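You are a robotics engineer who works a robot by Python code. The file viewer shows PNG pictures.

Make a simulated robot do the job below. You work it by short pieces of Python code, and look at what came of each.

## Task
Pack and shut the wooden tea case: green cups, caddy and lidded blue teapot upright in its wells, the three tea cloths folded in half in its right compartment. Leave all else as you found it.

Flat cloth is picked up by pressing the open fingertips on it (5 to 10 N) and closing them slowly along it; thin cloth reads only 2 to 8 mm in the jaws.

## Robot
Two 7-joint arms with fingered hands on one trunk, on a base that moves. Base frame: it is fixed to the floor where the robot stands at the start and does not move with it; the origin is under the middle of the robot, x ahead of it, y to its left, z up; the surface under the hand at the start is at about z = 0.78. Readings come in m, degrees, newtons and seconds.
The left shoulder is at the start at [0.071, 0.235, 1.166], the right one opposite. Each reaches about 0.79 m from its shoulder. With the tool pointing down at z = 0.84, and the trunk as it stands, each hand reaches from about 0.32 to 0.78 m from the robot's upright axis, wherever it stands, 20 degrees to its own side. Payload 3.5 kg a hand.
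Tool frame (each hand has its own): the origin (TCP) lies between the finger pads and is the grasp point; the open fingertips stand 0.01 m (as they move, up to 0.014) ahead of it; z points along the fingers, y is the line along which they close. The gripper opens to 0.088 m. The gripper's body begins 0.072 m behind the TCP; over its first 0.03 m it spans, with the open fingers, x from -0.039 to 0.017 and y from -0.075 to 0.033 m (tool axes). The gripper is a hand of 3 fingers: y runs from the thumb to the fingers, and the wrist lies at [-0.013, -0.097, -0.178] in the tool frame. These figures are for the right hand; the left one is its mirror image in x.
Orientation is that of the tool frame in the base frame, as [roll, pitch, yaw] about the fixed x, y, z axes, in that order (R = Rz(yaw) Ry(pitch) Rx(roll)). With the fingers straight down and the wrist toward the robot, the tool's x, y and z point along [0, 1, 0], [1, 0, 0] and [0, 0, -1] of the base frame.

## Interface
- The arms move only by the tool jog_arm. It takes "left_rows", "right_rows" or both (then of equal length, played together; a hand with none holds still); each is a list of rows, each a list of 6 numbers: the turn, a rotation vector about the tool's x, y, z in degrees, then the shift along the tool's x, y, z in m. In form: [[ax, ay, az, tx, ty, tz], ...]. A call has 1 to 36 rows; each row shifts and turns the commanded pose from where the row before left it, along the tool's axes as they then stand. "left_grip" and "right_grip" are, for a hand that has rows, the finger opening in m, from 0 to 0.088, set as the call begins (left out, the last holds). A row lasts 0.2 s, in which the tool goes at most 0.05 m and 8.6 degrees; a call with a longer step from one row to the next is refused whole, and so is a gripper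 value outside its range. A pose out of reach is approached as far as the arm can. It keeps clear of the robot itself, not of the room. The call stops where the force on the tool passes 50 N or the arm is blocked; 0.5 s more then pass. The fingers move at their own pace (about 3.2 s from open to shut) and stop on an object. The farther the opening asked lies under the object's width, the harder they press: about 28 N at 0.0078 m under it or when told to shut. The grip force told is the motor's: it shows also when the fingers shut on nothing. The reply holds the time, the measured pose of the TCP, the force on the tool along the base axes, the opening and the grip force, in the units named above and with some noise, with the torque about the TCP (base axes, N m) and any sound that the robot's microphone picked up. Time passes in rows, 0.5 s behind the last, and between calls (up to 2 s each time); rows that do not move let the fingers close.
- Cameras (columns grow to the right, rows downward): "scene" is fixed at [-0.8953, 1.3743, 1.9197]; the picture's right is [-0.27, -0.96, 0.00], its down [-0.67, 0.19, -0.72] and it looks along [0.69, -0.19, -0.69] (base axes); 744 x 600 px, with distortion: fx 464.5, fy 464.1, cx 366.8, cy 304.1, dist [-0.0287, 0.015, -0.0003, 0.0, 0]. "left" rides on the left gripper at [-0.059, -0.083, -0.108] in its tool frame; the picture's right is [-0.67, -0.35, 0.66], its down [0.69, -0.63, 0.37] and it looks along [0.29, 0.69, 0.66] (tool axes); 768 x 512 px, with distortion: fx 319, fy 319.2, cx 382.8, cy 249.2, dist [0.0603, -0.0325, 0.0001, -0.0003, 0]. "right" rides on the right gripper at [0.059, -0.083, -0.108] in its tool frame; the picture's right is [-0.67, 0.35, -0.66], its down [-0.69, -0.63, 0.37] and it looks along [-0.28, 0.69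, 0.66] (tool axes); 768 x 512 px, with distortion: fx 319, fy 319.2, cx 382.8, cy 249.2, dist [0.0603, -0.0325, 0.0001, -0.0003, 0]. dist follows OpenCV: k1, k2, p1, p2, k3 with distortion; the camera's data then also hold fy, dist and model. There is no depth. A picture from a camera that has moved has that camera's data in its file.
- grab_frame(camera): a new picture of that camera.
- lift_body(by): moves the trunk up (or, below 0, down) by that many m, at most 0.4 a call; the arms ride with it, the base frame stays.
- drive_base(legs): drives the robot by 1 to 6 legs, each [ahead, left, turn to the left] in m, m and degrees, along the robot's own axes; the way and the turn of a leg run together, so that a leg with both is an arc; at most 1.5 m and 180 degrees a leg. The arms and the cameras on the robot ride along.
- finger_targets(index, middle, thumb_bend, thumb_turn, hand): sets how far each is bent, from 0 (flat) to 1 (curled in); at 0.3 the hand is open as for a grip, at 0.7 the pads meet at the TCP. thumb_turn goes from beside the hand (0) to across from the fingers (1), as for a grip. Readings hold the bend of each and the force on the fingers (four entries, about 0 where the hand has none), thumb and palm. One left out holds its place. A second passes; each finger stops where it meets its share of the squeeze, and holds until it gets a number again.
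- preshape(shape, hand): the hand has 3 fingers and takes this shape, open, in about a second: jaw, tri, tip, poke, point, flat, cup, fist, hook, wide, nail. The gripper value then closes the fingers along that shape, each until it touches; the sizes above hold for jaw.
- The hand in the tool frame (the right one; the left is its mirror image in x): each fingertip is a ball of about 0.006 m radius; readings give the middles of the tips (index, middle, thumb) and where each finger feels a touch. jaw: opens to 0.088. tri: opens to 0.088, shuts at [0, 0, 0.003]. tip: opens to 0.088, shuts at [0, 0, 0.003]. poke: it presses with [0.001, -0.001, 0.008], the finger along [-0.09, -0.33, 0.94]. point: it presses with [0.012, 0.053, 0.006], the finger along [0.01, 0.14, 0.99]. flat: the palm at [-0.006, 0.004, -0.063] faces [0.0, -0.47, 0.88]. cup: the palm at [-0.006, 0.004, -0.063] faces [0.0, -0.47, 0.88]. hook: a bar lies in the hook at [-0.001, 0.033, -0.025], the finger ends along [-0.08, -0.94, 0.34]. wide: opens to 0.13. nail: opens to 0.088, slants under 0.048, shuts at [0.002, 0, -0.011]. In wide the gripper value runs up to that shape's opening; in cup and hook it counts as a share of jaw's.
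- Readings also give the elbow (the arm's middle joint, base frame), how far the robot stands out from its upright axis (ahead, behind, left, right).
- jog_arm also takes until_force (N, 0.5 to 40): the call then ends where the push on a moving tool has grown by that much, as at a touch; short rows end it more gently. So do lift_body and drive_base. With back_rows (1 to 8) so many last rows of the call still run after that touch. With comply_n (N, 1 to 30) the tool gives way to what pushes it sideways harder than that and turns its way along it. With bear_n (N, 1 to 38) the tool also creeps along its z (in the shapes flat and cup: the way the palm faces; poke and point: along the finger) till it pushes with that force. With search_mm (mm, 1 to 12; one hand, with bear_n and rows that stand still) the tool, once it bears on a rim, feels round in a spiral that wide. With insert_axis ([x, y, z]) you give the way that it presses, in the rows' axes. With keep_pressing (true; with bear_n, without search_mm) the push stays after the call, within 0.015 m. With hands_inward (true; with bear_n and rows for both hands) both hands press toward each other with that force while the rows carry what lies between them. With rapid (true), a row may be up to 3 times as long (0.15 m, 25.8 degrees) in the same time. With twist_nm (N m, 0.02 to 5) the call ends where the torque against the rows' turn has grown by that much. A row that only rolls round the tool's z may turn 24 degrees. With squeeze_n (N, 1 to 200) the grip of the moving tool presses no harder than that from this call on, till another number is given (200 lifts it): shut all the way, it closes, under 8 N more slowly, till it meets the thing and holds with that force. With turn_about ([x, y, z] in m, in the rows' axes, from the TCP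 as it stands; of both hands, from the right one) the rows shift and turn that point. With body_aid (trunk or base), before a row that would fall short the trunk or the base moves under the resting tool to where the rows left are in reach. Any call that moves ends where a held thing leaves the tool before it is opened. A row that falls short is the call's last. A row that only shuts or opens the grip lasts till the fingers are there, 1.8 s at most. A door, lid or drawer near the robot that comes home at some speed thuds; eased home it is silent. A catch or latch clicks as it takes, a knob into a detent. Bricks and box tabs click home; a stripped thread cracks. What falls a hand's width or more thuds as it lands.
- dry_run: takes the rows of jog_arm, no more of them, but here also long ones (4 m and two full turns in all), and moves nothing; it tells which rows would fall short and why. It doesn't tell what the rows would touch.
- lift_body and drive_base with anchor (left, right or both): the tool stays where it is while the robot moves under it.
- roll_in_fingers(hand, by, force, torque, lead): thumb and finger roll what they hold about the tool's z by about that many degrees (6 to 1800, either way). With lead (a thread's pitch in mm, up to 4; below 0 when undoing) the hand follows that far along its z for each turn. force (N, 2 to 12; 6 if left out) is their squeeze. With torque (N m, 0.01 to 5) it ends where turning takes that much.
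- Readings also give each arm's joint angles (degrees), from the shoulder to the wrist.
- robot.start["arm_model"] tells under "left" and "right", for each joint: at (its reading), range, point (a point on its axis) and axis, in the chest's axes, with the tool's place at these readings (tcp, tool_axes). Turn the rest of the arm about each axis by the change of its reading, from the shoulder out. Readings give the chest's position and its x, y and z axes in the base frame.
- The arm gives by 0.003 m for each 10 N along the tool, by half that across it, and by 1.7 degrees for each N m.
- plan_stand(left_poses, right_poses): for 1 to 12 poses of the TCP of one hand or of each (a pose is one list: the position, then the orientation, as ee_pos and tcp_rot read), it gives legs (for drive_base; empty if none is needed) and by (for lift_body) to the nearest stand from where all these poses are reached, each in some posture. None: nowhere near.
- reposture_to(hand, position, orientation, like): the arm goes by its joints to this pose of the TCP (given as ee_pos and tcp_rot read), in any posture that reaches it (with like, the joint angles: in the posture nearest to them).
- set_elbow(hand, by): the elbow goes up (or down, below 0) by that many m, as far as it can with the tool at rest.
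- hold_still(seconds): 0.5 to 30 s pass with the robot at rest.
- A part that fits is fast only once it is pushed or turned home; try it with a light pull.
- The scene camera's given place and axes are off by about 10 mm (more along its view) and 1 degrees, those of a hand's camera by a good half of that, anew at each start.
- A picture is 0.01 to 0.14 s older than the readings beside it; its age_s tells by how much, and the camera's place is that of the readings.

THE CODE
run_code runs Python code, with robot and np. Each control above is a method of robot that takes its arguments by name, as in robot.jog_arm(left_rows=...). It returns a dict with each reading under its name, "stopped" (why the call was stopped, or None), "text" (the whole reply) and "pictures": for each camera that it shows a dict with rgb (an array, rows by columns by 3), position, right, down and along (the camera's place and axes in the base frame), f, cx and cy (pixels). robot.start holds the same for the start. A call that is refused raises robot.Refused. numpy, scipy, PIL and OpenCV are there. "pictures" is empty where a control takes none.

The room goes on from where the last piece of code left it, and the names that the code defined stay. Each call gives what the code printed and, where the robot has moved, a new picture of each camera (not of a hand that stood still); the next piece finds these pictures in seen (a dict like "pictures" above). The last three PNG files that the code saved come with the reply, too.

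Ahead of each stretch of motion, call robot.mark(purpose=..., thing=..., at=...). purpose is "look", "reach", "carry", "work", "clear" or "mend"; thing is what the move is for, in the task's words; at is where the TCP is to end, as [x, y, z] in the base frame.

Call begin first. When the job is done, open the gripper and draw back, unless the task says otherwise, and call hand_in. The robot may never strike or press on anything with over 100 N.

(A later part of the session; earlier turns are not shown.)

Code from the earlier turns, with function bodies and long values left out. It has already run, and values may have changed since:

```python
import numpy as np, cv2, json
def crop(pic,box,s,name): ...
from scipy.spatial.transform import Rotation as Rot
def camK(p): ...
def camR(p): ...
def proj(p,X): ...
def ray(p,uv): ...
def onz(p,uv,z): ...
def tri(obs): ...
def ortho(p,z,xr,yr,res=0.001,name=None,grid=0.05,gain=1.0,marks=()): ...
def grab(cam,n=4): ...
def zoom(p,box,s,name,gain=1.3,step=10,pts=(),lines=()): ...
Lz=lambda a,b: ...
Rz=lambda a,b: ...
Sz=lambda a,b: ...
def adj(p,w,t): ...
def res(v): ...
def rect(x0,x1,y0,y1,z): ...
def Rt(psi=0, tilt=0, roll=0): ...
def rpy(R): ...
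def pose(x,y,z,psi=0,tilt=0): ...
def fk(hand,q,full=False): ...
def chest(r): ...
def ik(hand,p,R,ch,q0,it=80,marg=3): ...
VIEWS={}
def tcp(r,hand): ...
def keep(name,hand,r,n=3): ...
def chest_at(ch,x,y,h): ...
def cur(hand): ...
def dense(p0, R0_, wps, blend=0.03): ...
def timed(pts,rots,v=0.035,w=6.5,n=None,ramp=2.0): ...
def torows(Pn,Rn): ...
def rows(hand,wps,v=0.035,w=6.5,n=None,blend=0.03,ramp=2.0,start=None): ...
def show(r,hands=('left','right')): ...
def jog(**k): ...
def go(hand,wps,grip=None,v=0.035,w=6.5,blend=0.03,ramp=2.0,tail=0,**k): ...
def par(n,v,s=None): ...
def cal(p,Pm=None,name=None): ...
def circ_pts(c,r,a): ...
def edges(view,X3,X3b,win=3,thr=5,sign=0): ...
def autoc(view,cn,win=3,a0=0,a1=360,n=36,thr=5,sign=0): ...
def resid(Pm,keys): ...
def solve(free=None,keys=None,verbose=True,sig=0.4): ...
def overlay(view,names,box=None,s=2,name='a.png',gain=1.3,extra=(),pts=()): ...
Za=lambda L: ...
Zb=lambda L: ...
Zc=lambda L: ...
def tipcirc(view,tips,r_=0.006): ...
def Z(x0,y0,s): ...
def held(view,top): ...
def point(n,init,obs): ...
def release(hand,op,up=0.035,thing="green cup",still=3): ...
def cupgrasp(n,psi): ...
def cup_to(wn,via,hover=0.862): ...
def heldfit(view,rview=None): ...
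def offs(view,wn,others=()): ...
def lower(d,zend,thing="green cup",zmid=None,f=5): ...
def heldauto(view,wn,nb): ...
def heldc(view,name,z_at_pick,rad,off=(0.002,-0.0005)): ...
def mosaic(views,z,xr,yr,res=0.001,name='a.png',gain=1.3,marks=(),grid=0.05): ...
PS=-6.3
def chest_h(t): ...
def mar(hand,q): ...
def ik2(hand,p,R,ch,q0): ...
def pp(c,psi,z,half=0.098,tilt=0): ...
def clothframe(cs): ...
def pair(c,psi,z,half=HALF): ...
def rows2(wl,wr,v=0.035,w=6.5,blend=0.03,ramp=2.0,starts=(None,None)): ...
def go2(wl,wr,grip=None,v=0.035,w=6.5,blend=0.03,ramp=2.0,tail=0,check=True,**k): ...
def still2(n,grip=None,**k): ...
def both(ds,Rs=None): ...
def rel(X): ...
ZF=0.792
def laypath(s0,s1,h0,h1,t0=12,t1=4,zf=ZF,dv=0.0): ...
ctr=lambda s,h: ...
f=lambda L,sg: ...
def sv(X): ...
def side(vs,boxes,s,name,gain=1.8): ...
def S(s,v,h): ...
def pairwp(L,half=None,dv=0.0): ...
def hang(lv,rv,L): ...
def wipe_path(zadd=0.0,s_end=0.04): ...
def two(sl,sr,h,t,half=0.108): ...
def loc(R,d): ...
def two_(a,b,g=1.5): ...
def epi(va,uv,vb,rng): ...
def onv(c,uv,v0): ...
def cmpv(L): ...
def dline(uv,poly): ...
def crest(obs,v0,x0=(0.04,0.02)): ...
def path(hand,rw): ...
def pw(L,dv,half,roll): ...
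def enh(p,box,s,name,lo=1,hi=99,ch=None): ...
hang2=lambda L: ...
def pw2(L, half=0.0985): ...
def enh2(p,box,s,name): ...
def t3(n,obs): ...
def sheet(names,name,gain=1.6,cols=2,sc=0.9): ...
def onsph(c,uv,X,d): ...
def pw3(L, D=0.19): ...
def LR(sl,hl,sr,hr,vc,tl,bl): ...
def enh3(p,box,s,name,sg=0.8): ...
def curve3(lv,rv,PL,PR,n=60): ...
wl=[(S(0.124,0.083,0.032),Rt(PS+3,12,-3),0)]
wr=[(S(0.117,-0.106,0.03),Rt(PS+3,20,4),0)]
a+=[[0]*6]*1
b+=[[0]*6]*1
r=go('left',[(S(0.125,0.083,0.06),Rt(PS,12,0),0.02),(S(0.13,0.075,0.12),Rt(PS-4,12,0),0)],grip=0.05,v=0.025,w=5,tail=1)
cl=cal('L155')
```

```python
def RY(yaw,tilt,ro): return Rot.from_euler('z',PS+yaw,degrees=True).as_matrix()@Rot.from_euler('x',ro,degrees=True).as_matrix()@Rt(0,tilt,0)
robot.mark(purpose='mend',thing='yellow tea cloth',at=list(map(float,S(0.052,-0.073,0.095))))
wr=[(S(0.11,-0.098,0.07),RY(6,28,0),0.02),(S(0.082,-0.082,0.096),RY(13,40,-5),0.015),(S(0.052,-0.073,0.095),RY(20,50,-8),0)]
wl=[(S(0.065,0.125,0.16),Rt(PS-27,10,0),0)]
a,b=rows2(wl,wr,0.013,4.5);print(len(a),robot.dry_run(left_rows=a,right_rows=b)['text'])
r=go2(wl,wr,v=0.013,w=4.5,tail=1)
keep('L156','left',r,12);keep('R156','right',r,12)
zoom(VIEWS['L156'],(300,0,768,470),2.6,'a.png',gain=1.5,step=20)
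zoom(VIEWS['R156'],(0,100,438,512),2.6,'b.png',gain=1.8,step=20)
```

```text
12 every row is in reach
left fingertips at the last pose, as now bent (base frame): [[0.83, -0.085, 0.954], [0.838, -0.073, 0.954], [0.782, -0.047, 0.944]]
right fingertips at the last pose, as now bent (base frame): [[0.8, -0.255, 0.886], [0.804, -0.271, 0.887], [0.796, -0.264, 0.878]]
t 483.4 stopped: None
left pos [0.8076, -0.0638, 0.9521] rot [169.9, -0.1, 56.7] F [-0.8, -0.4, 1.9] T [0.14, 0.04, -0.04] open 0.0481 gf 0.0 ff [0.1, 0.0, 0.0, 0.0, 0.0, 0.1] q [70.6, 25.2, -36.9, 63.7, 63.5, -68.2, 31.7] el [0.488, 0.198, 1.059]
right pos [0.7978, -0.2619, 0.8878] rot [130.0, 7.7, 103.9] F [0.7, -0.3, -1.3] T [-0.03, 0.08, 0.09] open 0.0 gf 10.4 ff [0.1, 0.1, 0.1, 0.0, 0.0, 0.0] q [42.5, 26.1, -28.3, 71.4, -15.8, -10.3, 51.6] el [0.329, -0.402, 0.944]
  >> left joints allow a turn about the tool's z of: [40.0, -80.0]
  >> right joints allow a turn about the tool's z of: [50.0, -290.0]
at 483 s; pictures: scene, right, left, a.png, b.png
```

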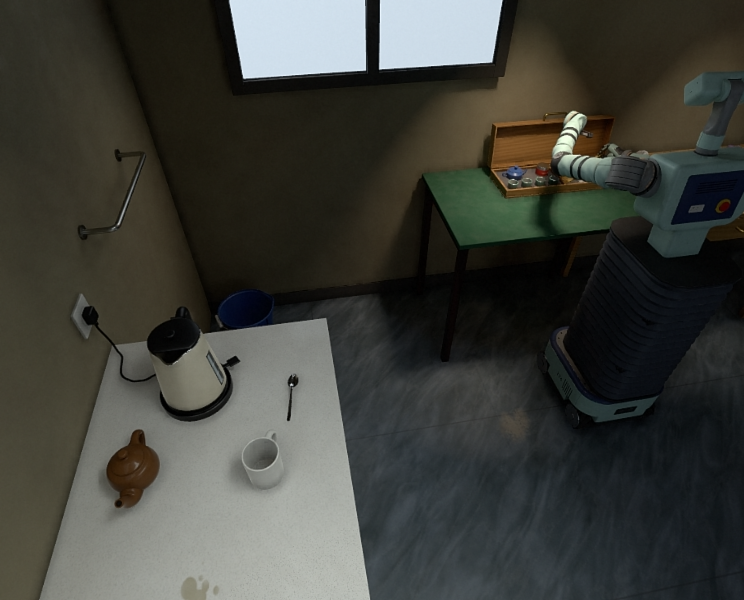

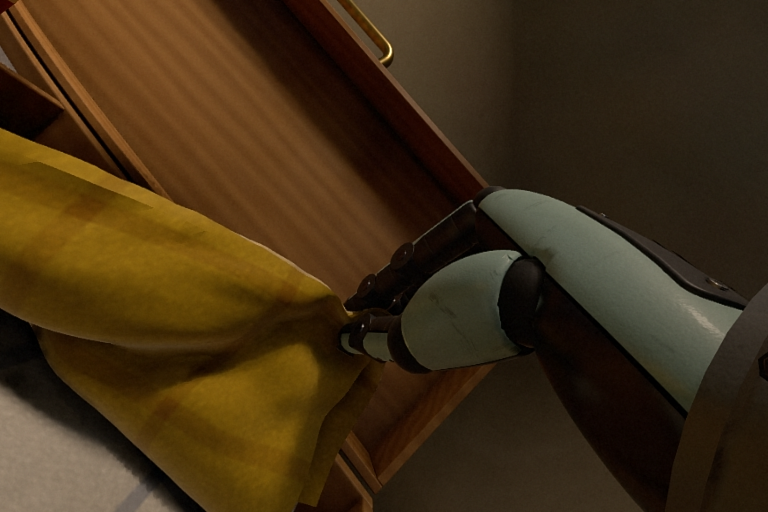

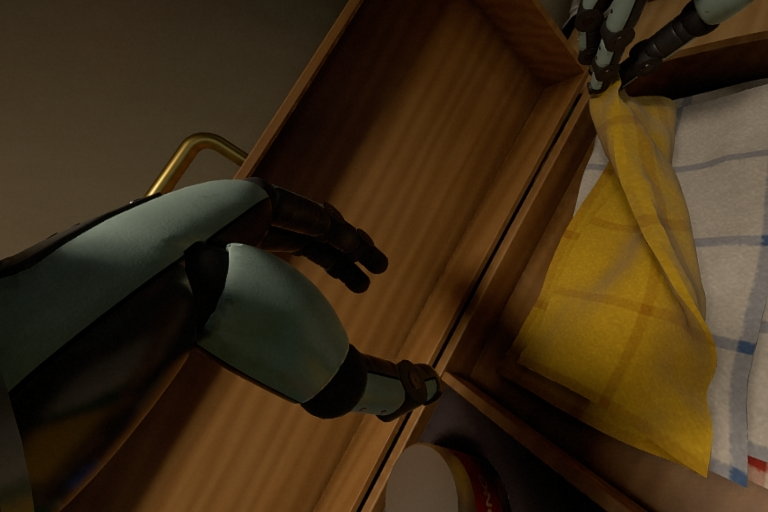

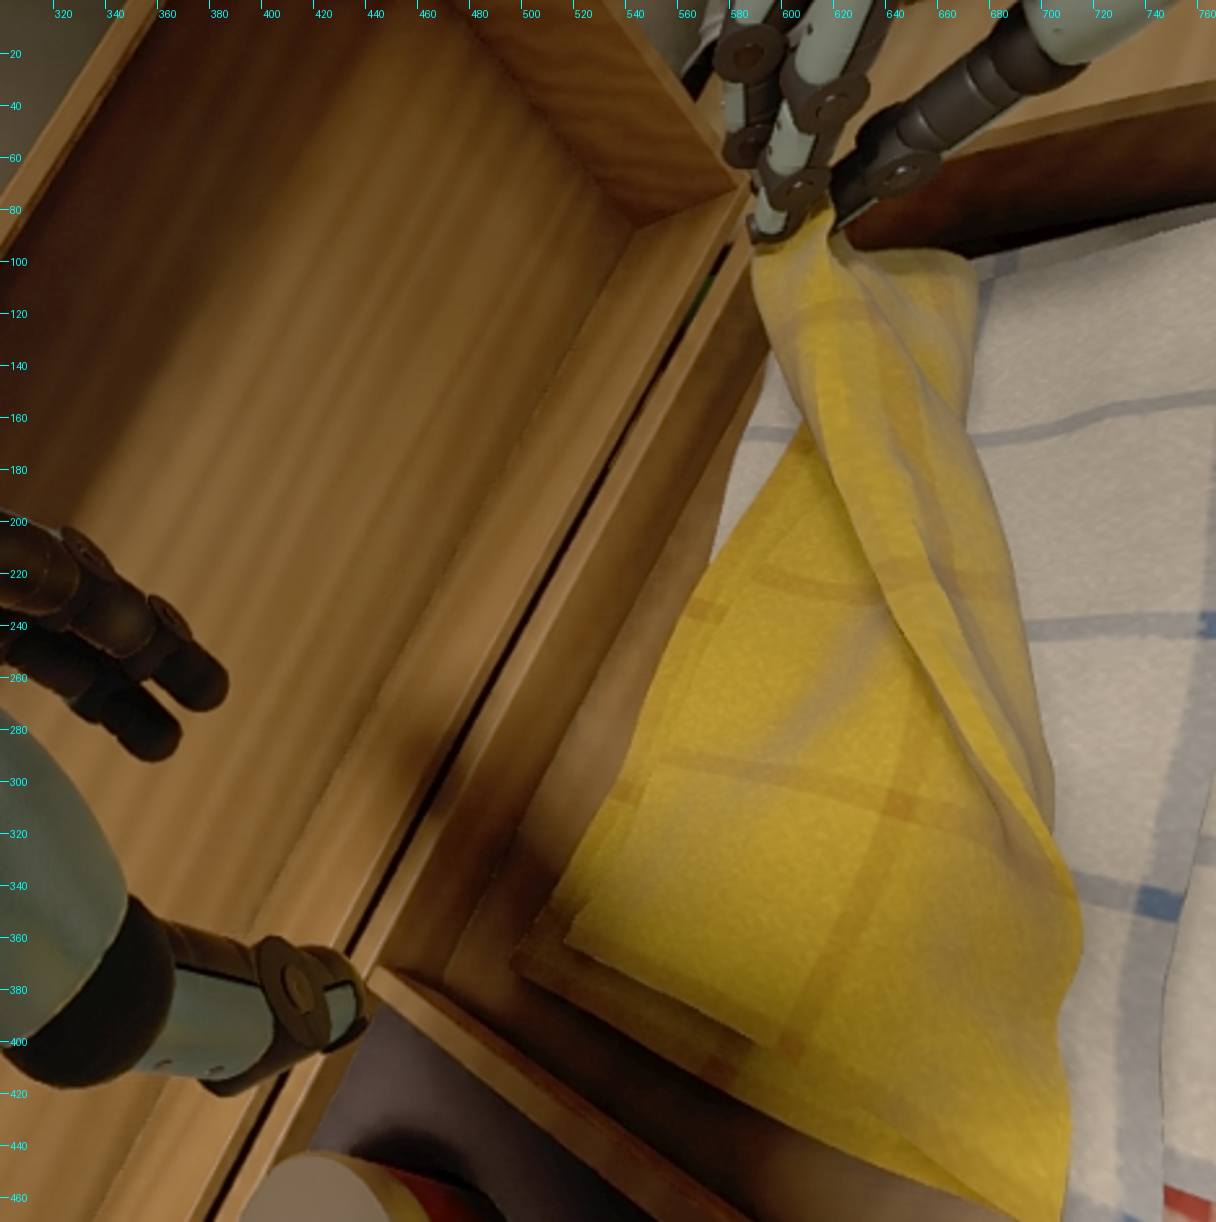

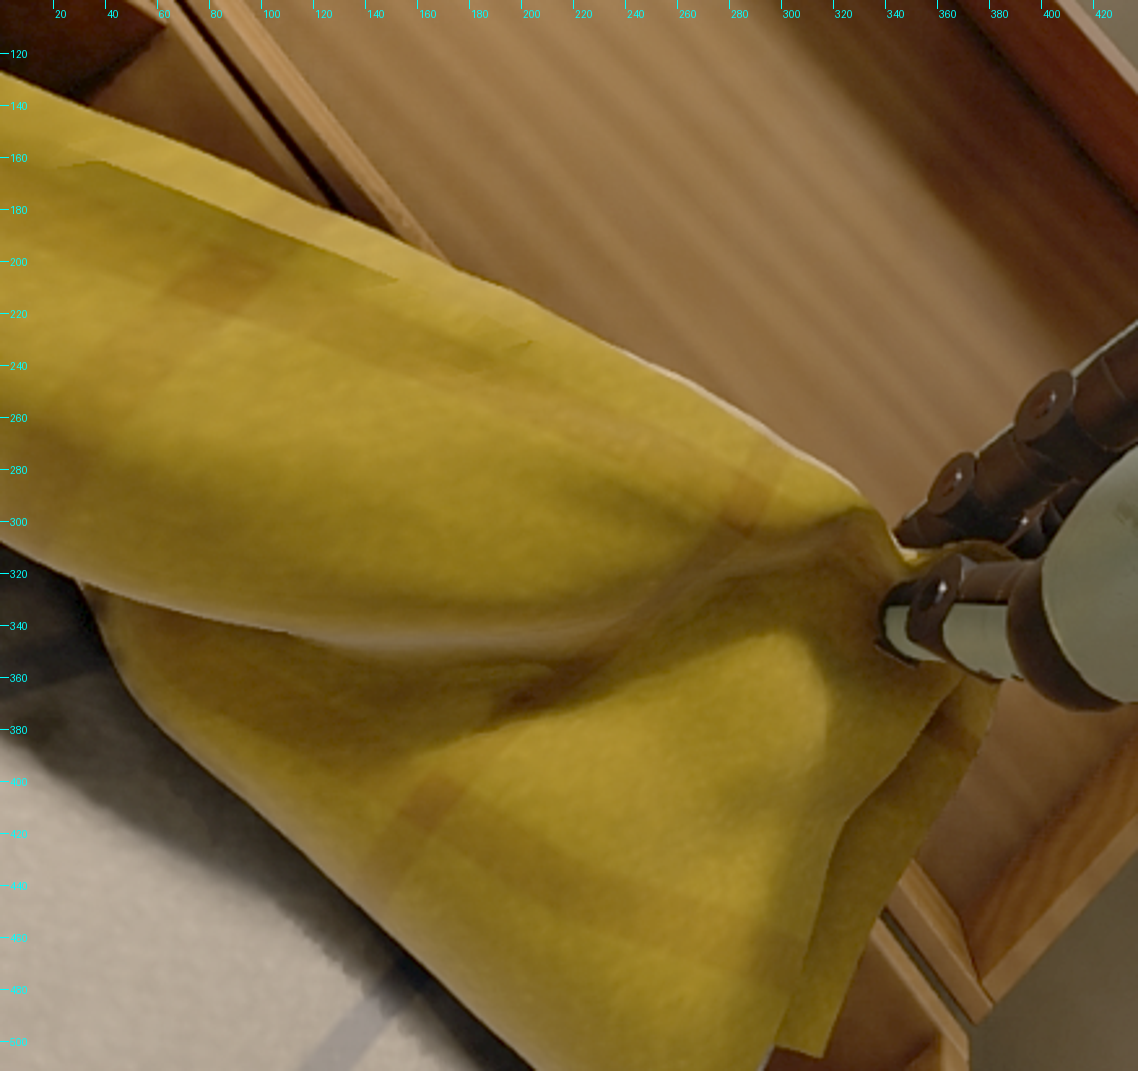

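```python
cl=cal('L156');cr=cal('R156')
for n,uv in[('bottom border at ridge',(608,165)),('bottom border mid',(570,233)),('top mid end',(588,220)),('top edge at ridge',(618,176)),('bottom L corner',(496,370)),('top L corner',(517,362)),('bend right',(675,100)),('bend',(671,160))]:print(n,[sv(onz(cl,uv,ZF+h)[0]) for h in(0.004,0.012,0.02)])
P=cur('right')[0];print(sv(P))
for v0 in(-0.09,-0.1,-0.11,-0.12,-0.13):
    a,b=onv(cr,(370,385),v0),onv(cr,(316,506),v0);print(v0,a,b,np.linalg.norm(a-b).round(3),np.linalg.norm(S(*b)-P).round(3),proj(cl,S(*b)).round())
print('bend in R',[sv(onz(cr,uv,ZF+0.016)[0]) for uv in[(200,510),(140,442),(50,365)]])
t3('q1 right',[('L156',(655,145)),('R156',(163,408))])
zoom(VIEWS['L156'],(550,60,720,260),6,'a.png',gain=1.5,step=10)
enh3(VIEWS['L156'],(550,60,720,260),6,'b.png')
```

```text
bottom border at ridge [array([ 0.028, -0.07 ,  0.004]), array([ 0.032, -0.064,  0.012]), array([ 0.037, -0.058,  0.02 ])]
bottom border mid [array([ 0.025, -0.003,  0.004]), array([0.03 , 0.001, 0.012]), array([0.035, 0.005, 0.02 ])]
top mid end [array([ 0.034, -0.017,  0.004]), array([ 0.039, -0.012,  0.012]), array([ 0.043, -0.008,  0.02 ])]
top edge at ridge [array([ 0.039, -0.059,  0.004]), array([ 0.044, -0.053,  0.012]), array([ 0.048, -0.047,  0.02 ])]
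bottom L corner [array([0.022, 0.125, 0.004]), array([0.027, 0.125, 0.012]), array([0.032, 0.125, 0.02 ])]
top L corner [array([0.034, 0.112, 0.004]), array([0.039, 0.112, 0.012]), array([0.044, 0.112, 0.02 ])]
bend right [array([ 0.053, -0.131,  0.004]), array([ 0.057, -0.123,  0.012]), array([ 0.061, -0.115,  0.02 ])]
bend [array([ 0.069, -0.072,  0.004]), array([ 0.072, -0.066,  0.012]), array([ 0.076, -0.06 ,  0.02 ])]
[ 0.052 -0.073  0.096]
-0.09 [ 0.079 -0.09   0.084] [ 0.129 -0.09   0.07 ] 0.052 0.083 [[789.  47.]]
-0.1 [ 0.029 -0.1    0.076] [ 0.1   -0.1    0.056] 0.074 0.068 [[731.  64.]]
-0.11 [-0.02  -0.11   0.069] [ 0.071 -0.11   0.043] 0.095 0.067 [[683.  79.]]
-0.12 [-0.07  -0.12   0.062] [ 0.042 -0.12   0.03 ] 0.116 0.082 [[644.  91.]]
-0.13 [-0.12  -0.13   0.054] [ 0.013 -0.13   0.017] 0.138 0.105 [[614. 100.]]
bend in R [array([ 0.075, -0.084,  0.016]), array([ 0.079, -0.055,  0.016]), array([ 0.09 , -0.021,  0.016])]
q1 right [ 0.075 -0.055  0.033] 27.8
at 483 s; pictures: a.png, b.png
```

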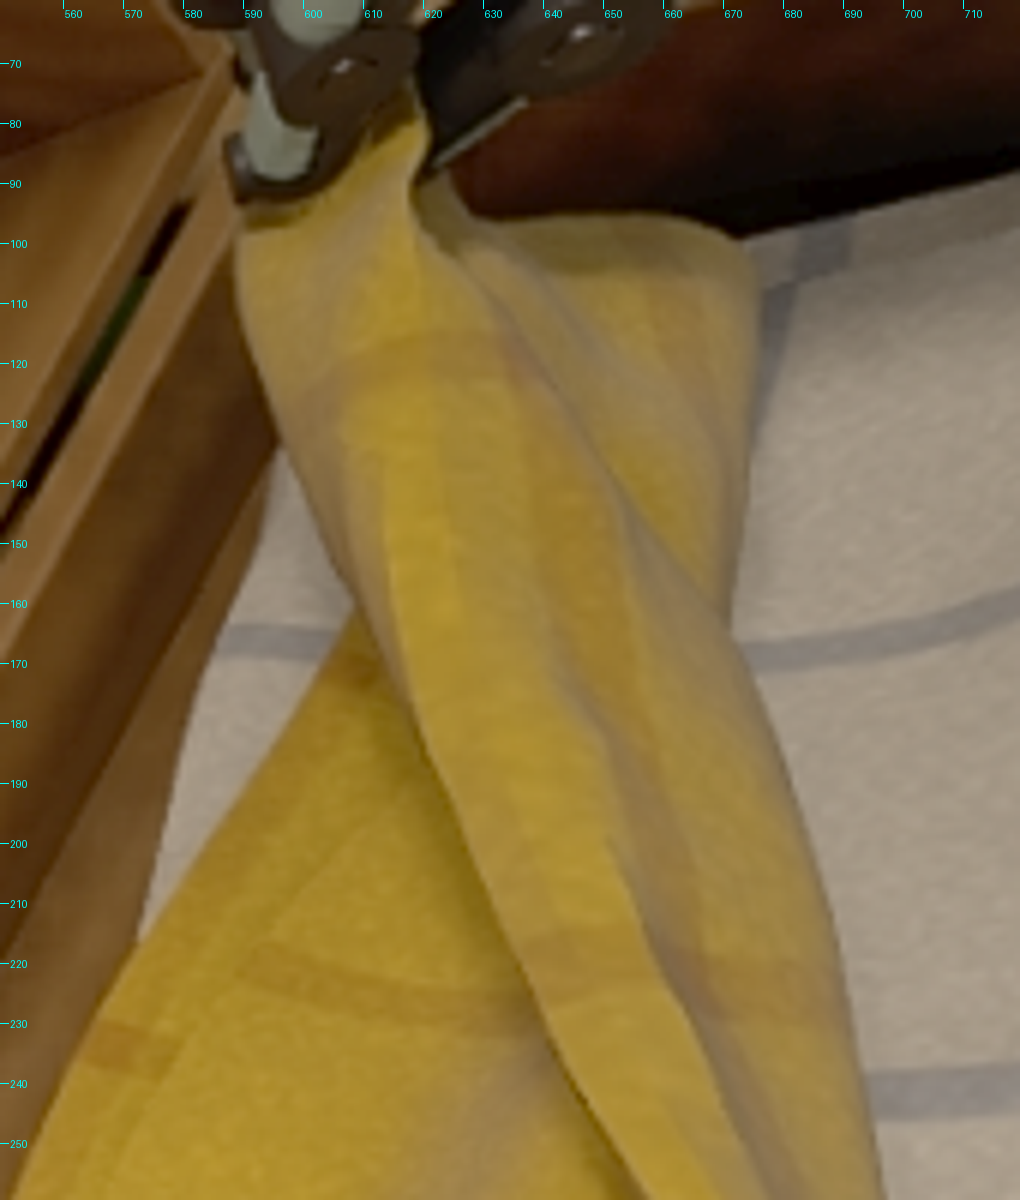

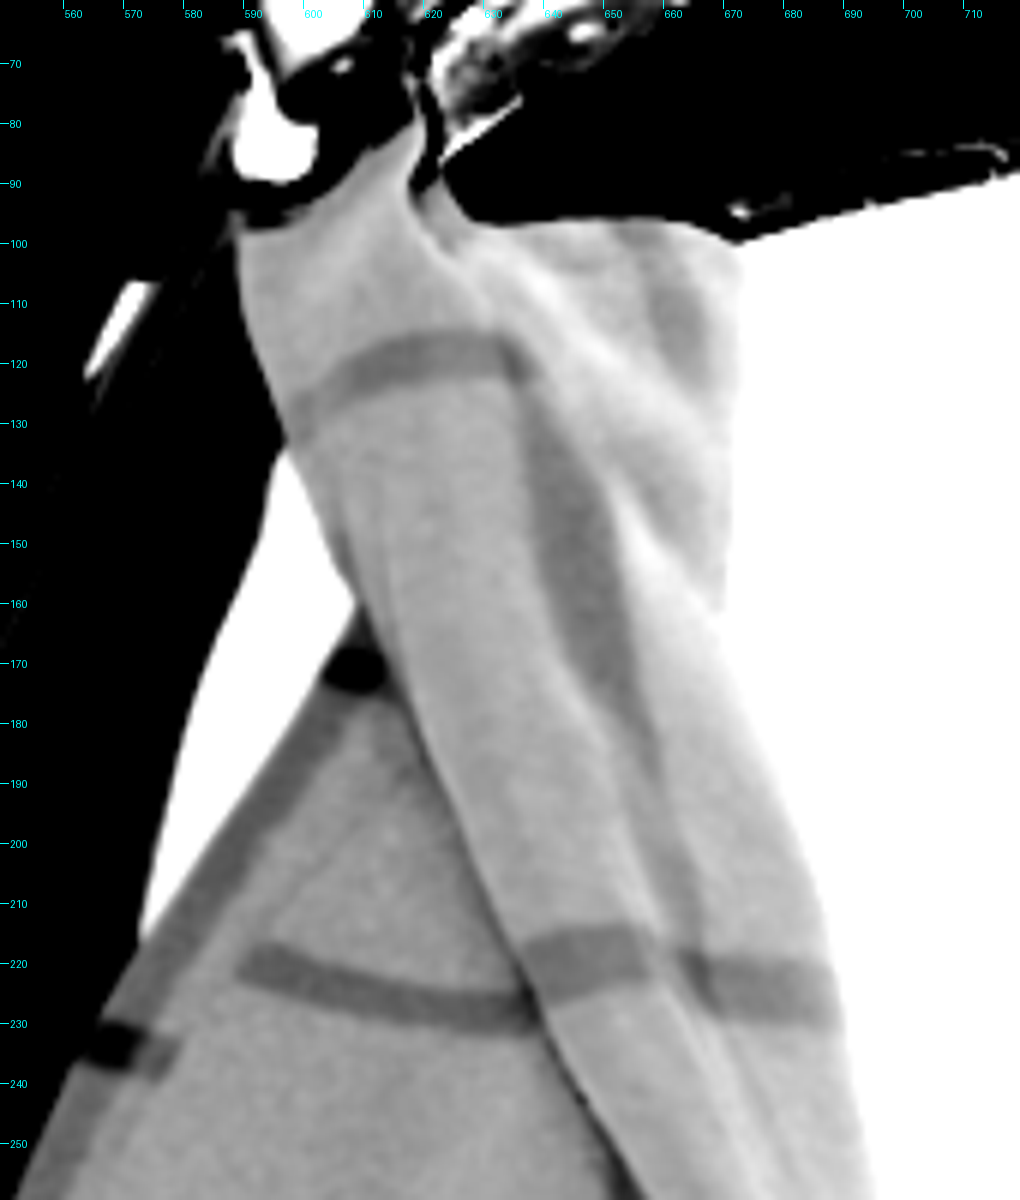

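```python
robot.mark(purpose='mend',thing='yellow tea cloth',at=list(map(float,S(0.09,-0.102,0.031))))
wr=[(S(0.051,-0.077,0.077),RY(19,48,-7),0.008),(S(0.073,-0.092,0.052),RY(15,39,-2),0.01),(S(0.09,-0.102,0.031),RY(11,29,2),0)]
r=go('right',wr,v=0.009,w=3.5,tail=1)
keep('R157','right',r,8);keep('L157','left',r,12)
zoom(VIEWS['L157'],(480,40,768,490),3,'a.png',gain=1.5,step=20)
enh3(VIEWS['L157'],(480,40,768,490),3,'b.png')
```

```text
t 486.1 stopped: None
right pos [0.7583, -0.2876, 0.8231] rot [150.8, -1.8, 94.8] F [0.9, 1.1, 0.4] T [0.0, 0.37, -0.06] open 0.0 gf 10.0 ff [0.0, 0.1, 0.1, 0.1, 0.0, 0.1] q [43.3, 33.9, -38.6, 77.7, 13.8, -36.3, 59.7] el [0.324, -0.435, 0.96]
  >> right joints allow a turn about the tool's z of: [130.0, -100.0]
at 486 s; pictures: scene, right, a.png, b.png
```

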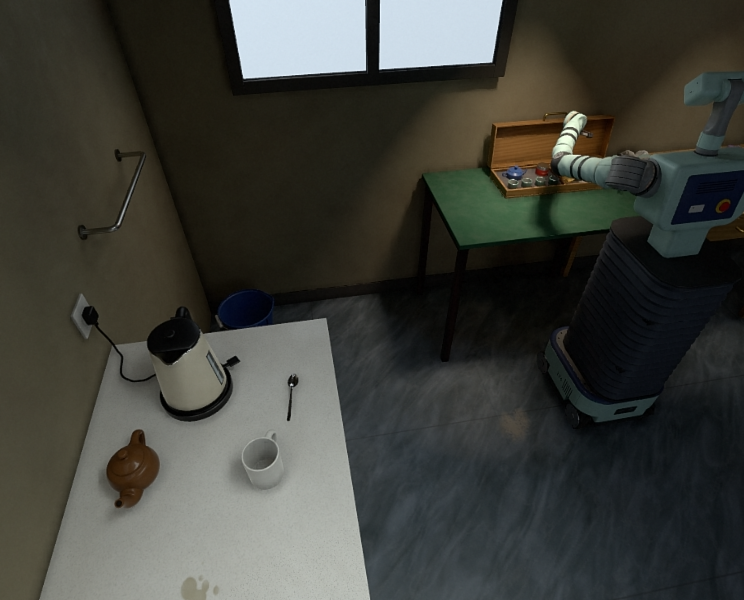

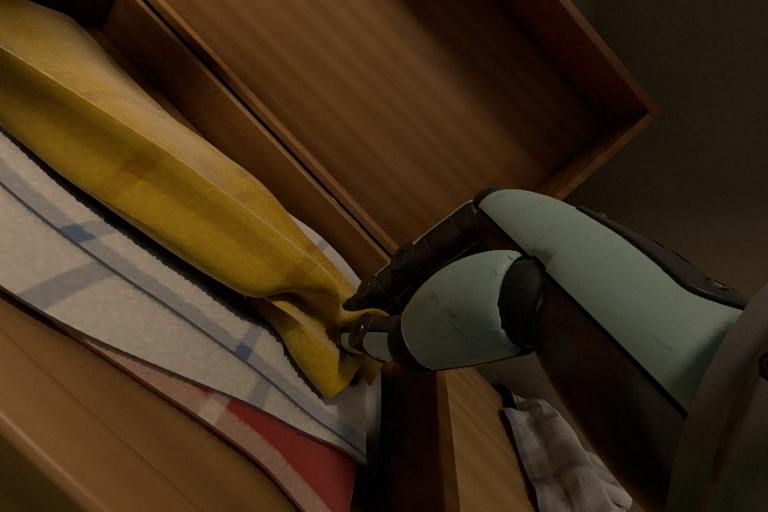

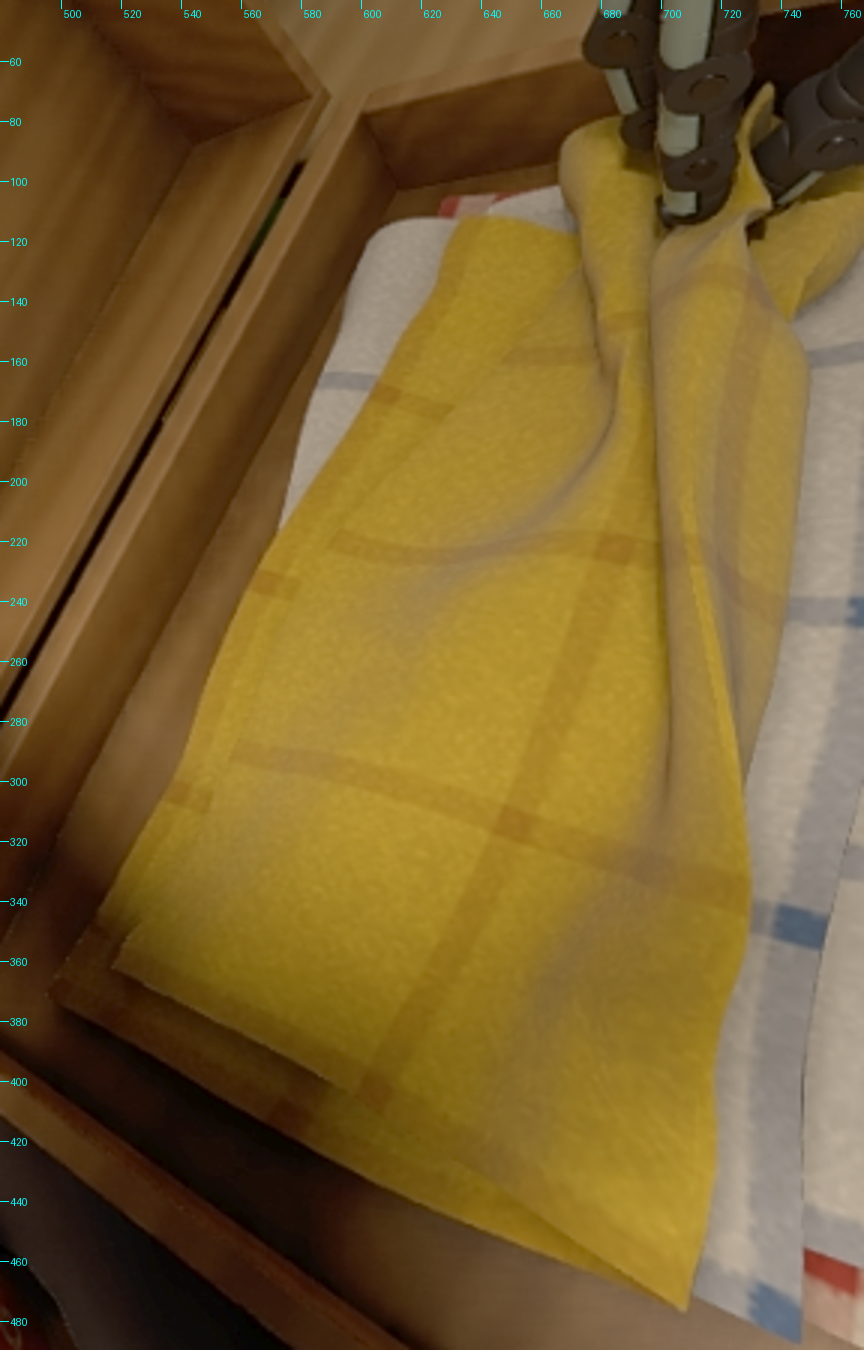

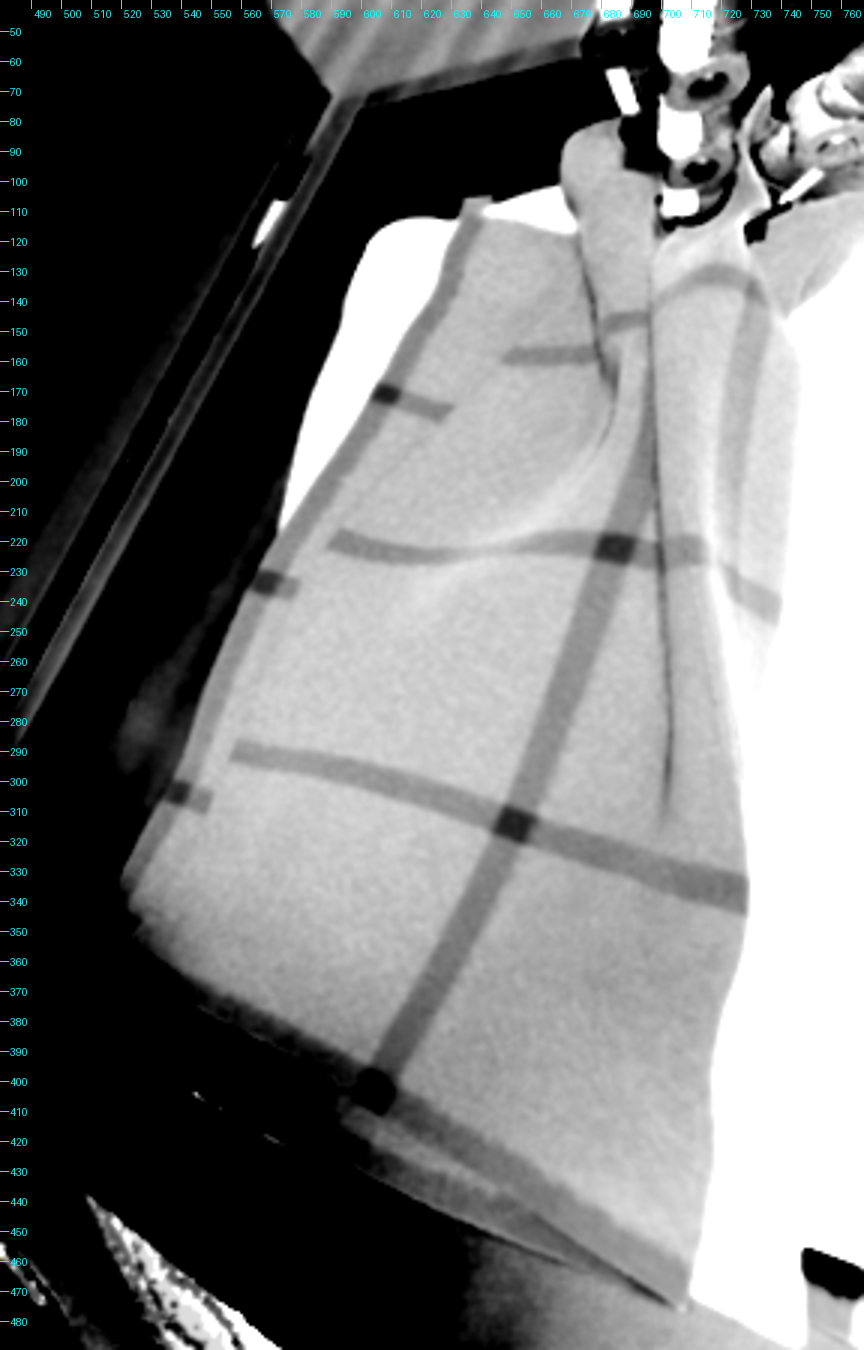

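```python
cl=cal('L157');cr=cal('R157')
for n,uv in[('bottom corner',(633,112)),('bottom border right',(608,171)),('top right stripe end',(648,159)),('top edge',(670,128)),('top mid end',(589,220)),('hump',(667,95))]:print(n,[sv(onz(cl,uv,ZF+h)[0]) for h in(0.012,0.02,0.03)])
zoom(VIEWS['L157'],(600,50,768,200),7.5,'a.png',gain=1.3,step=10)
zoom(VIEWS['R157'],(230,200,420,420),5.5,'b.png',gain=1.7,step=10)
```

```text
bottom corner [array([ 0.031, -0.117,  0.012]), array([ 0.036, -0.109,  0.02 ]), array([ 0.042, -0.099,  0.03 ])]
bottom border right [array([ 0.035, -0.058,  0.012]), array([ 0.04 , -0.052,  0.02 ]), array([ 0.046, -0.045,  0.03 ])]
top right stripe end [array([ 0.058, -0.068,  0.012]), array([ 0.062, -0.062,  0.02 ]), array([ 0.067, -0.054,  0.03 ])]
top edge [array([ 0.062, -0.096,  0.012]), array([ 0.066, -0.088,  0.02 ]), array([ 0.071, -0.079,  0.03 ])]
top mid end [array([ 0.039, -0.012,  0.012]), array([ 0.044, -0.008,  0.02 ]), array([ 0.05 , -0.002,  0.03 ])]
hump [array([ 0.05 , -0.13 ,  0.012]), array([ 0.054, -0.121,  0.02 ]), array([ 0.059, -0.111,  0.03 ])]
at 486 s; pictures: a.png, b.png
```

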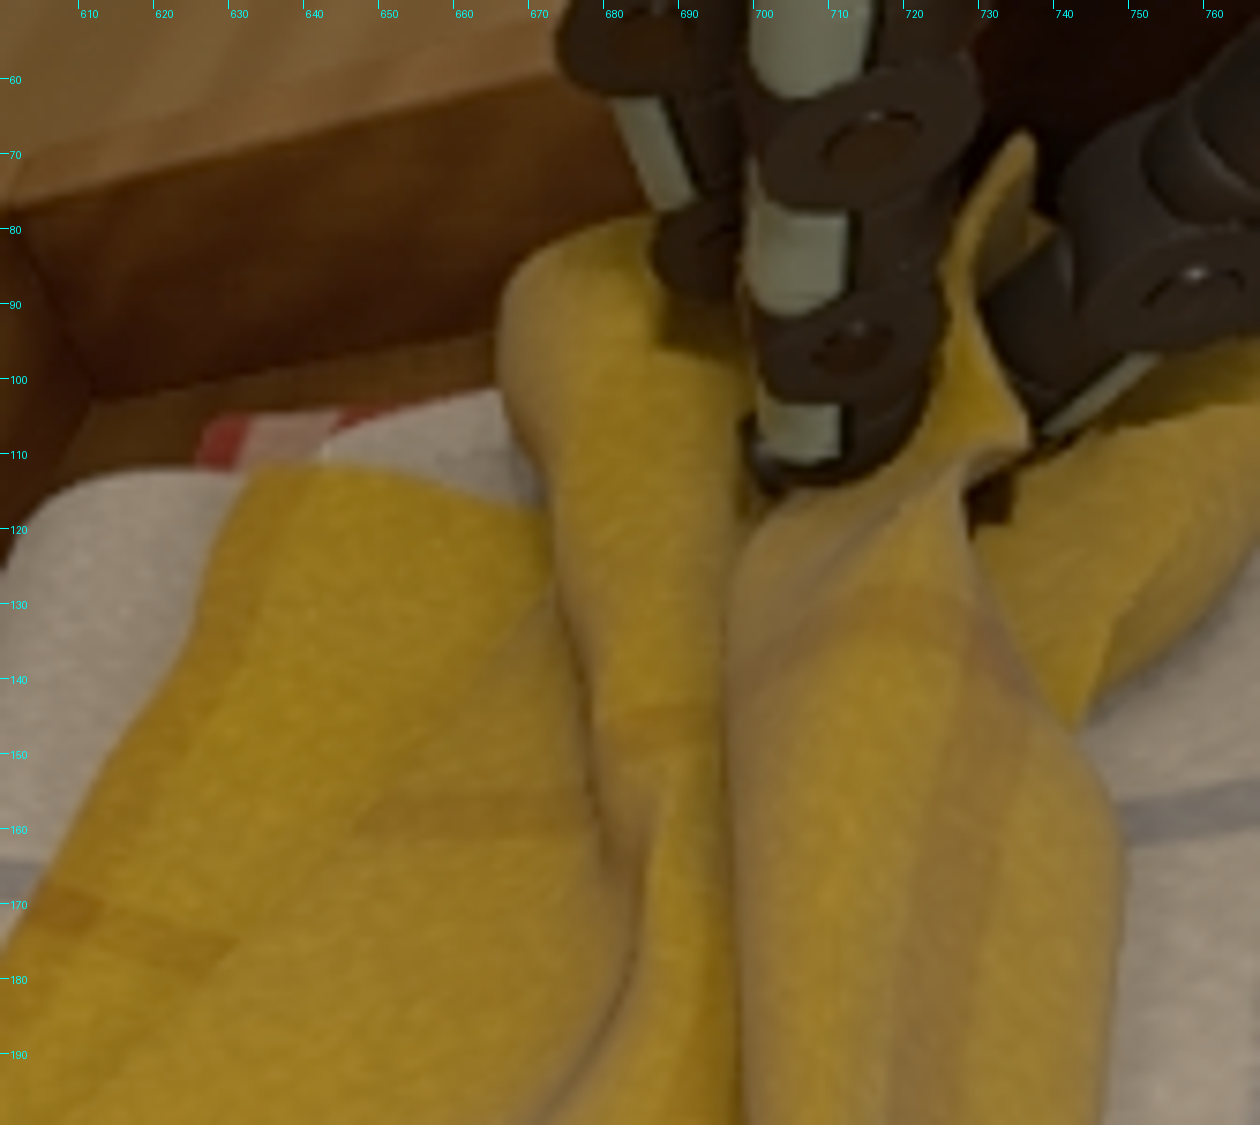

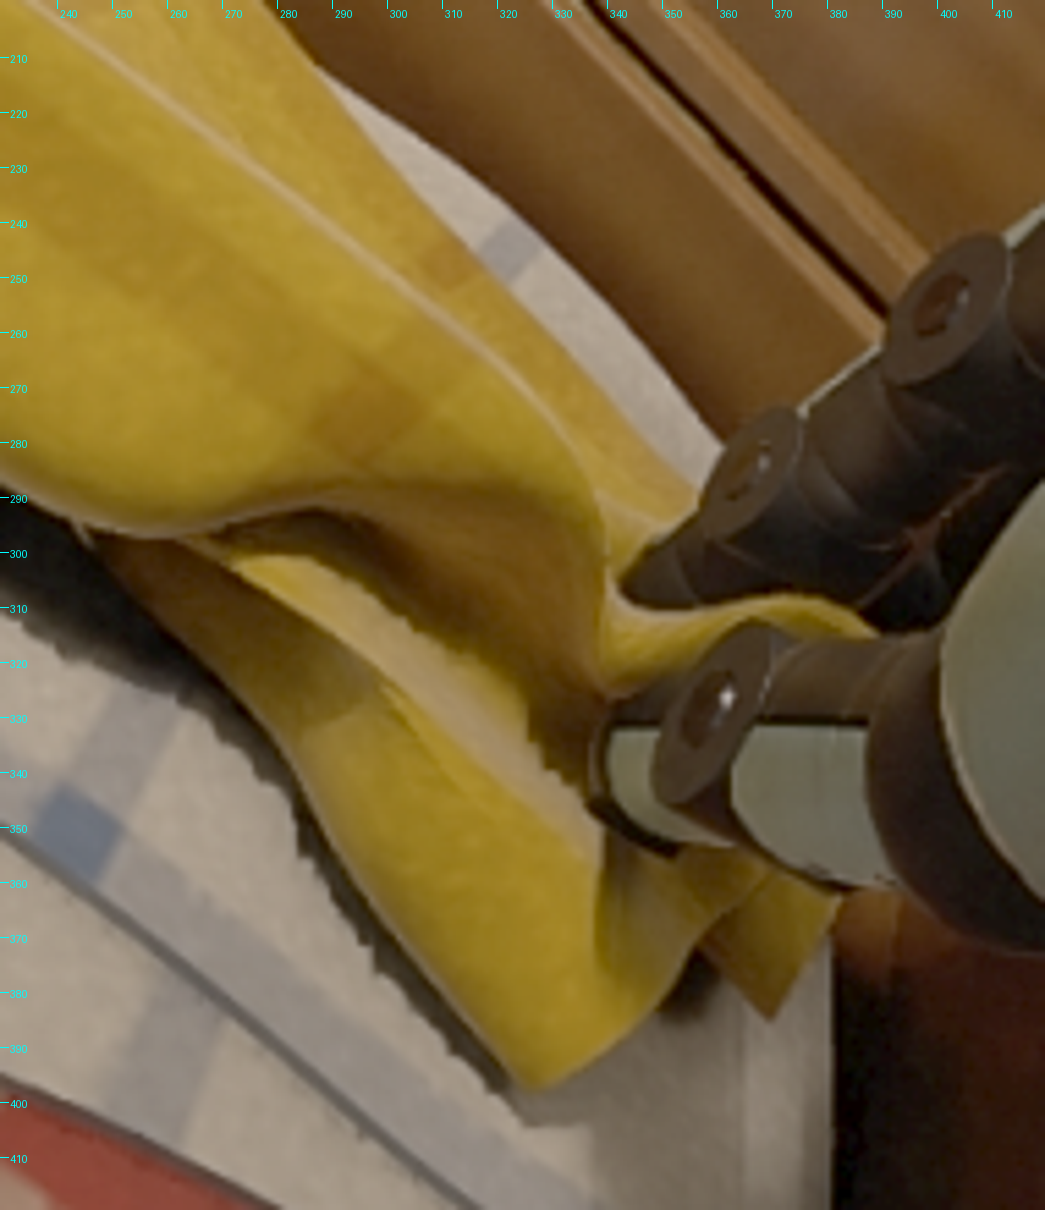

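```python
robot.mark(purpose='mend',thing='yellow tea cloth',at=list(map(float,S(0.027,-0.063,0.092))))
W1=[(S(0.088,-0.092,0.072),RY(13,35,-1),0.02),(S(0.062,-0.076,0.098),RY(19,46,-5),0.015),(S(0.027,-0.063,0.092),RY(26,53,-5),0)]
W2=[(S(0.026,-0.068,0.073),RY(24,51,-3),0.008),(S(0.062,-0.087,0.052),RY(17,40,-1),0.01),(S(0.088,-0.102,0.031),RY(11,28,2),0)]
a=rows('right',W1+W2,0.012,4.5);print(len(a),robot.dry_run(right_rows=a)['text'])
r=go('right',W1,v=0.013,w=4.5,tail=1)
keep('R158','right',r,10);keep('L158','left',r,12)
zoom(VIEWS['L158'],(480,40,768,490),3,'a.png',gain=1.5,step=20)
zoom(VIEWS['R158'],(0,100,438,512),2.6,'b.png',gain=1.8,step=20)
```

```text
21 every row is in reach
right fingertips at the last pose, as now bent (base frame): [[0.762, -0.28, 0.821], [0.762, -0.296, 0.819], [0.753, -0.286, 0.815]]
t 489.1 stopped: None
right pos [0.8235, -0.2537, 0.8834] rot [126.9, 5.0, 109.6] F [0.8, 0.5, -0.8] T [0.06, 0.22, 0.02] open 0.0 gf 10.2 ff [0.0, 0.0, 0.1, 0.1, 0.0, 0.1] q [48.1, 22.9, -26.7, 56.3, -19.0, 7.7, 47.1] el [0.3551, -0.382, 0.958]
  >> right joints allow a turn about the tool's z of: [50.0, -70.0]
at 489 s; pictures: scene, right, a.png, b.png
```

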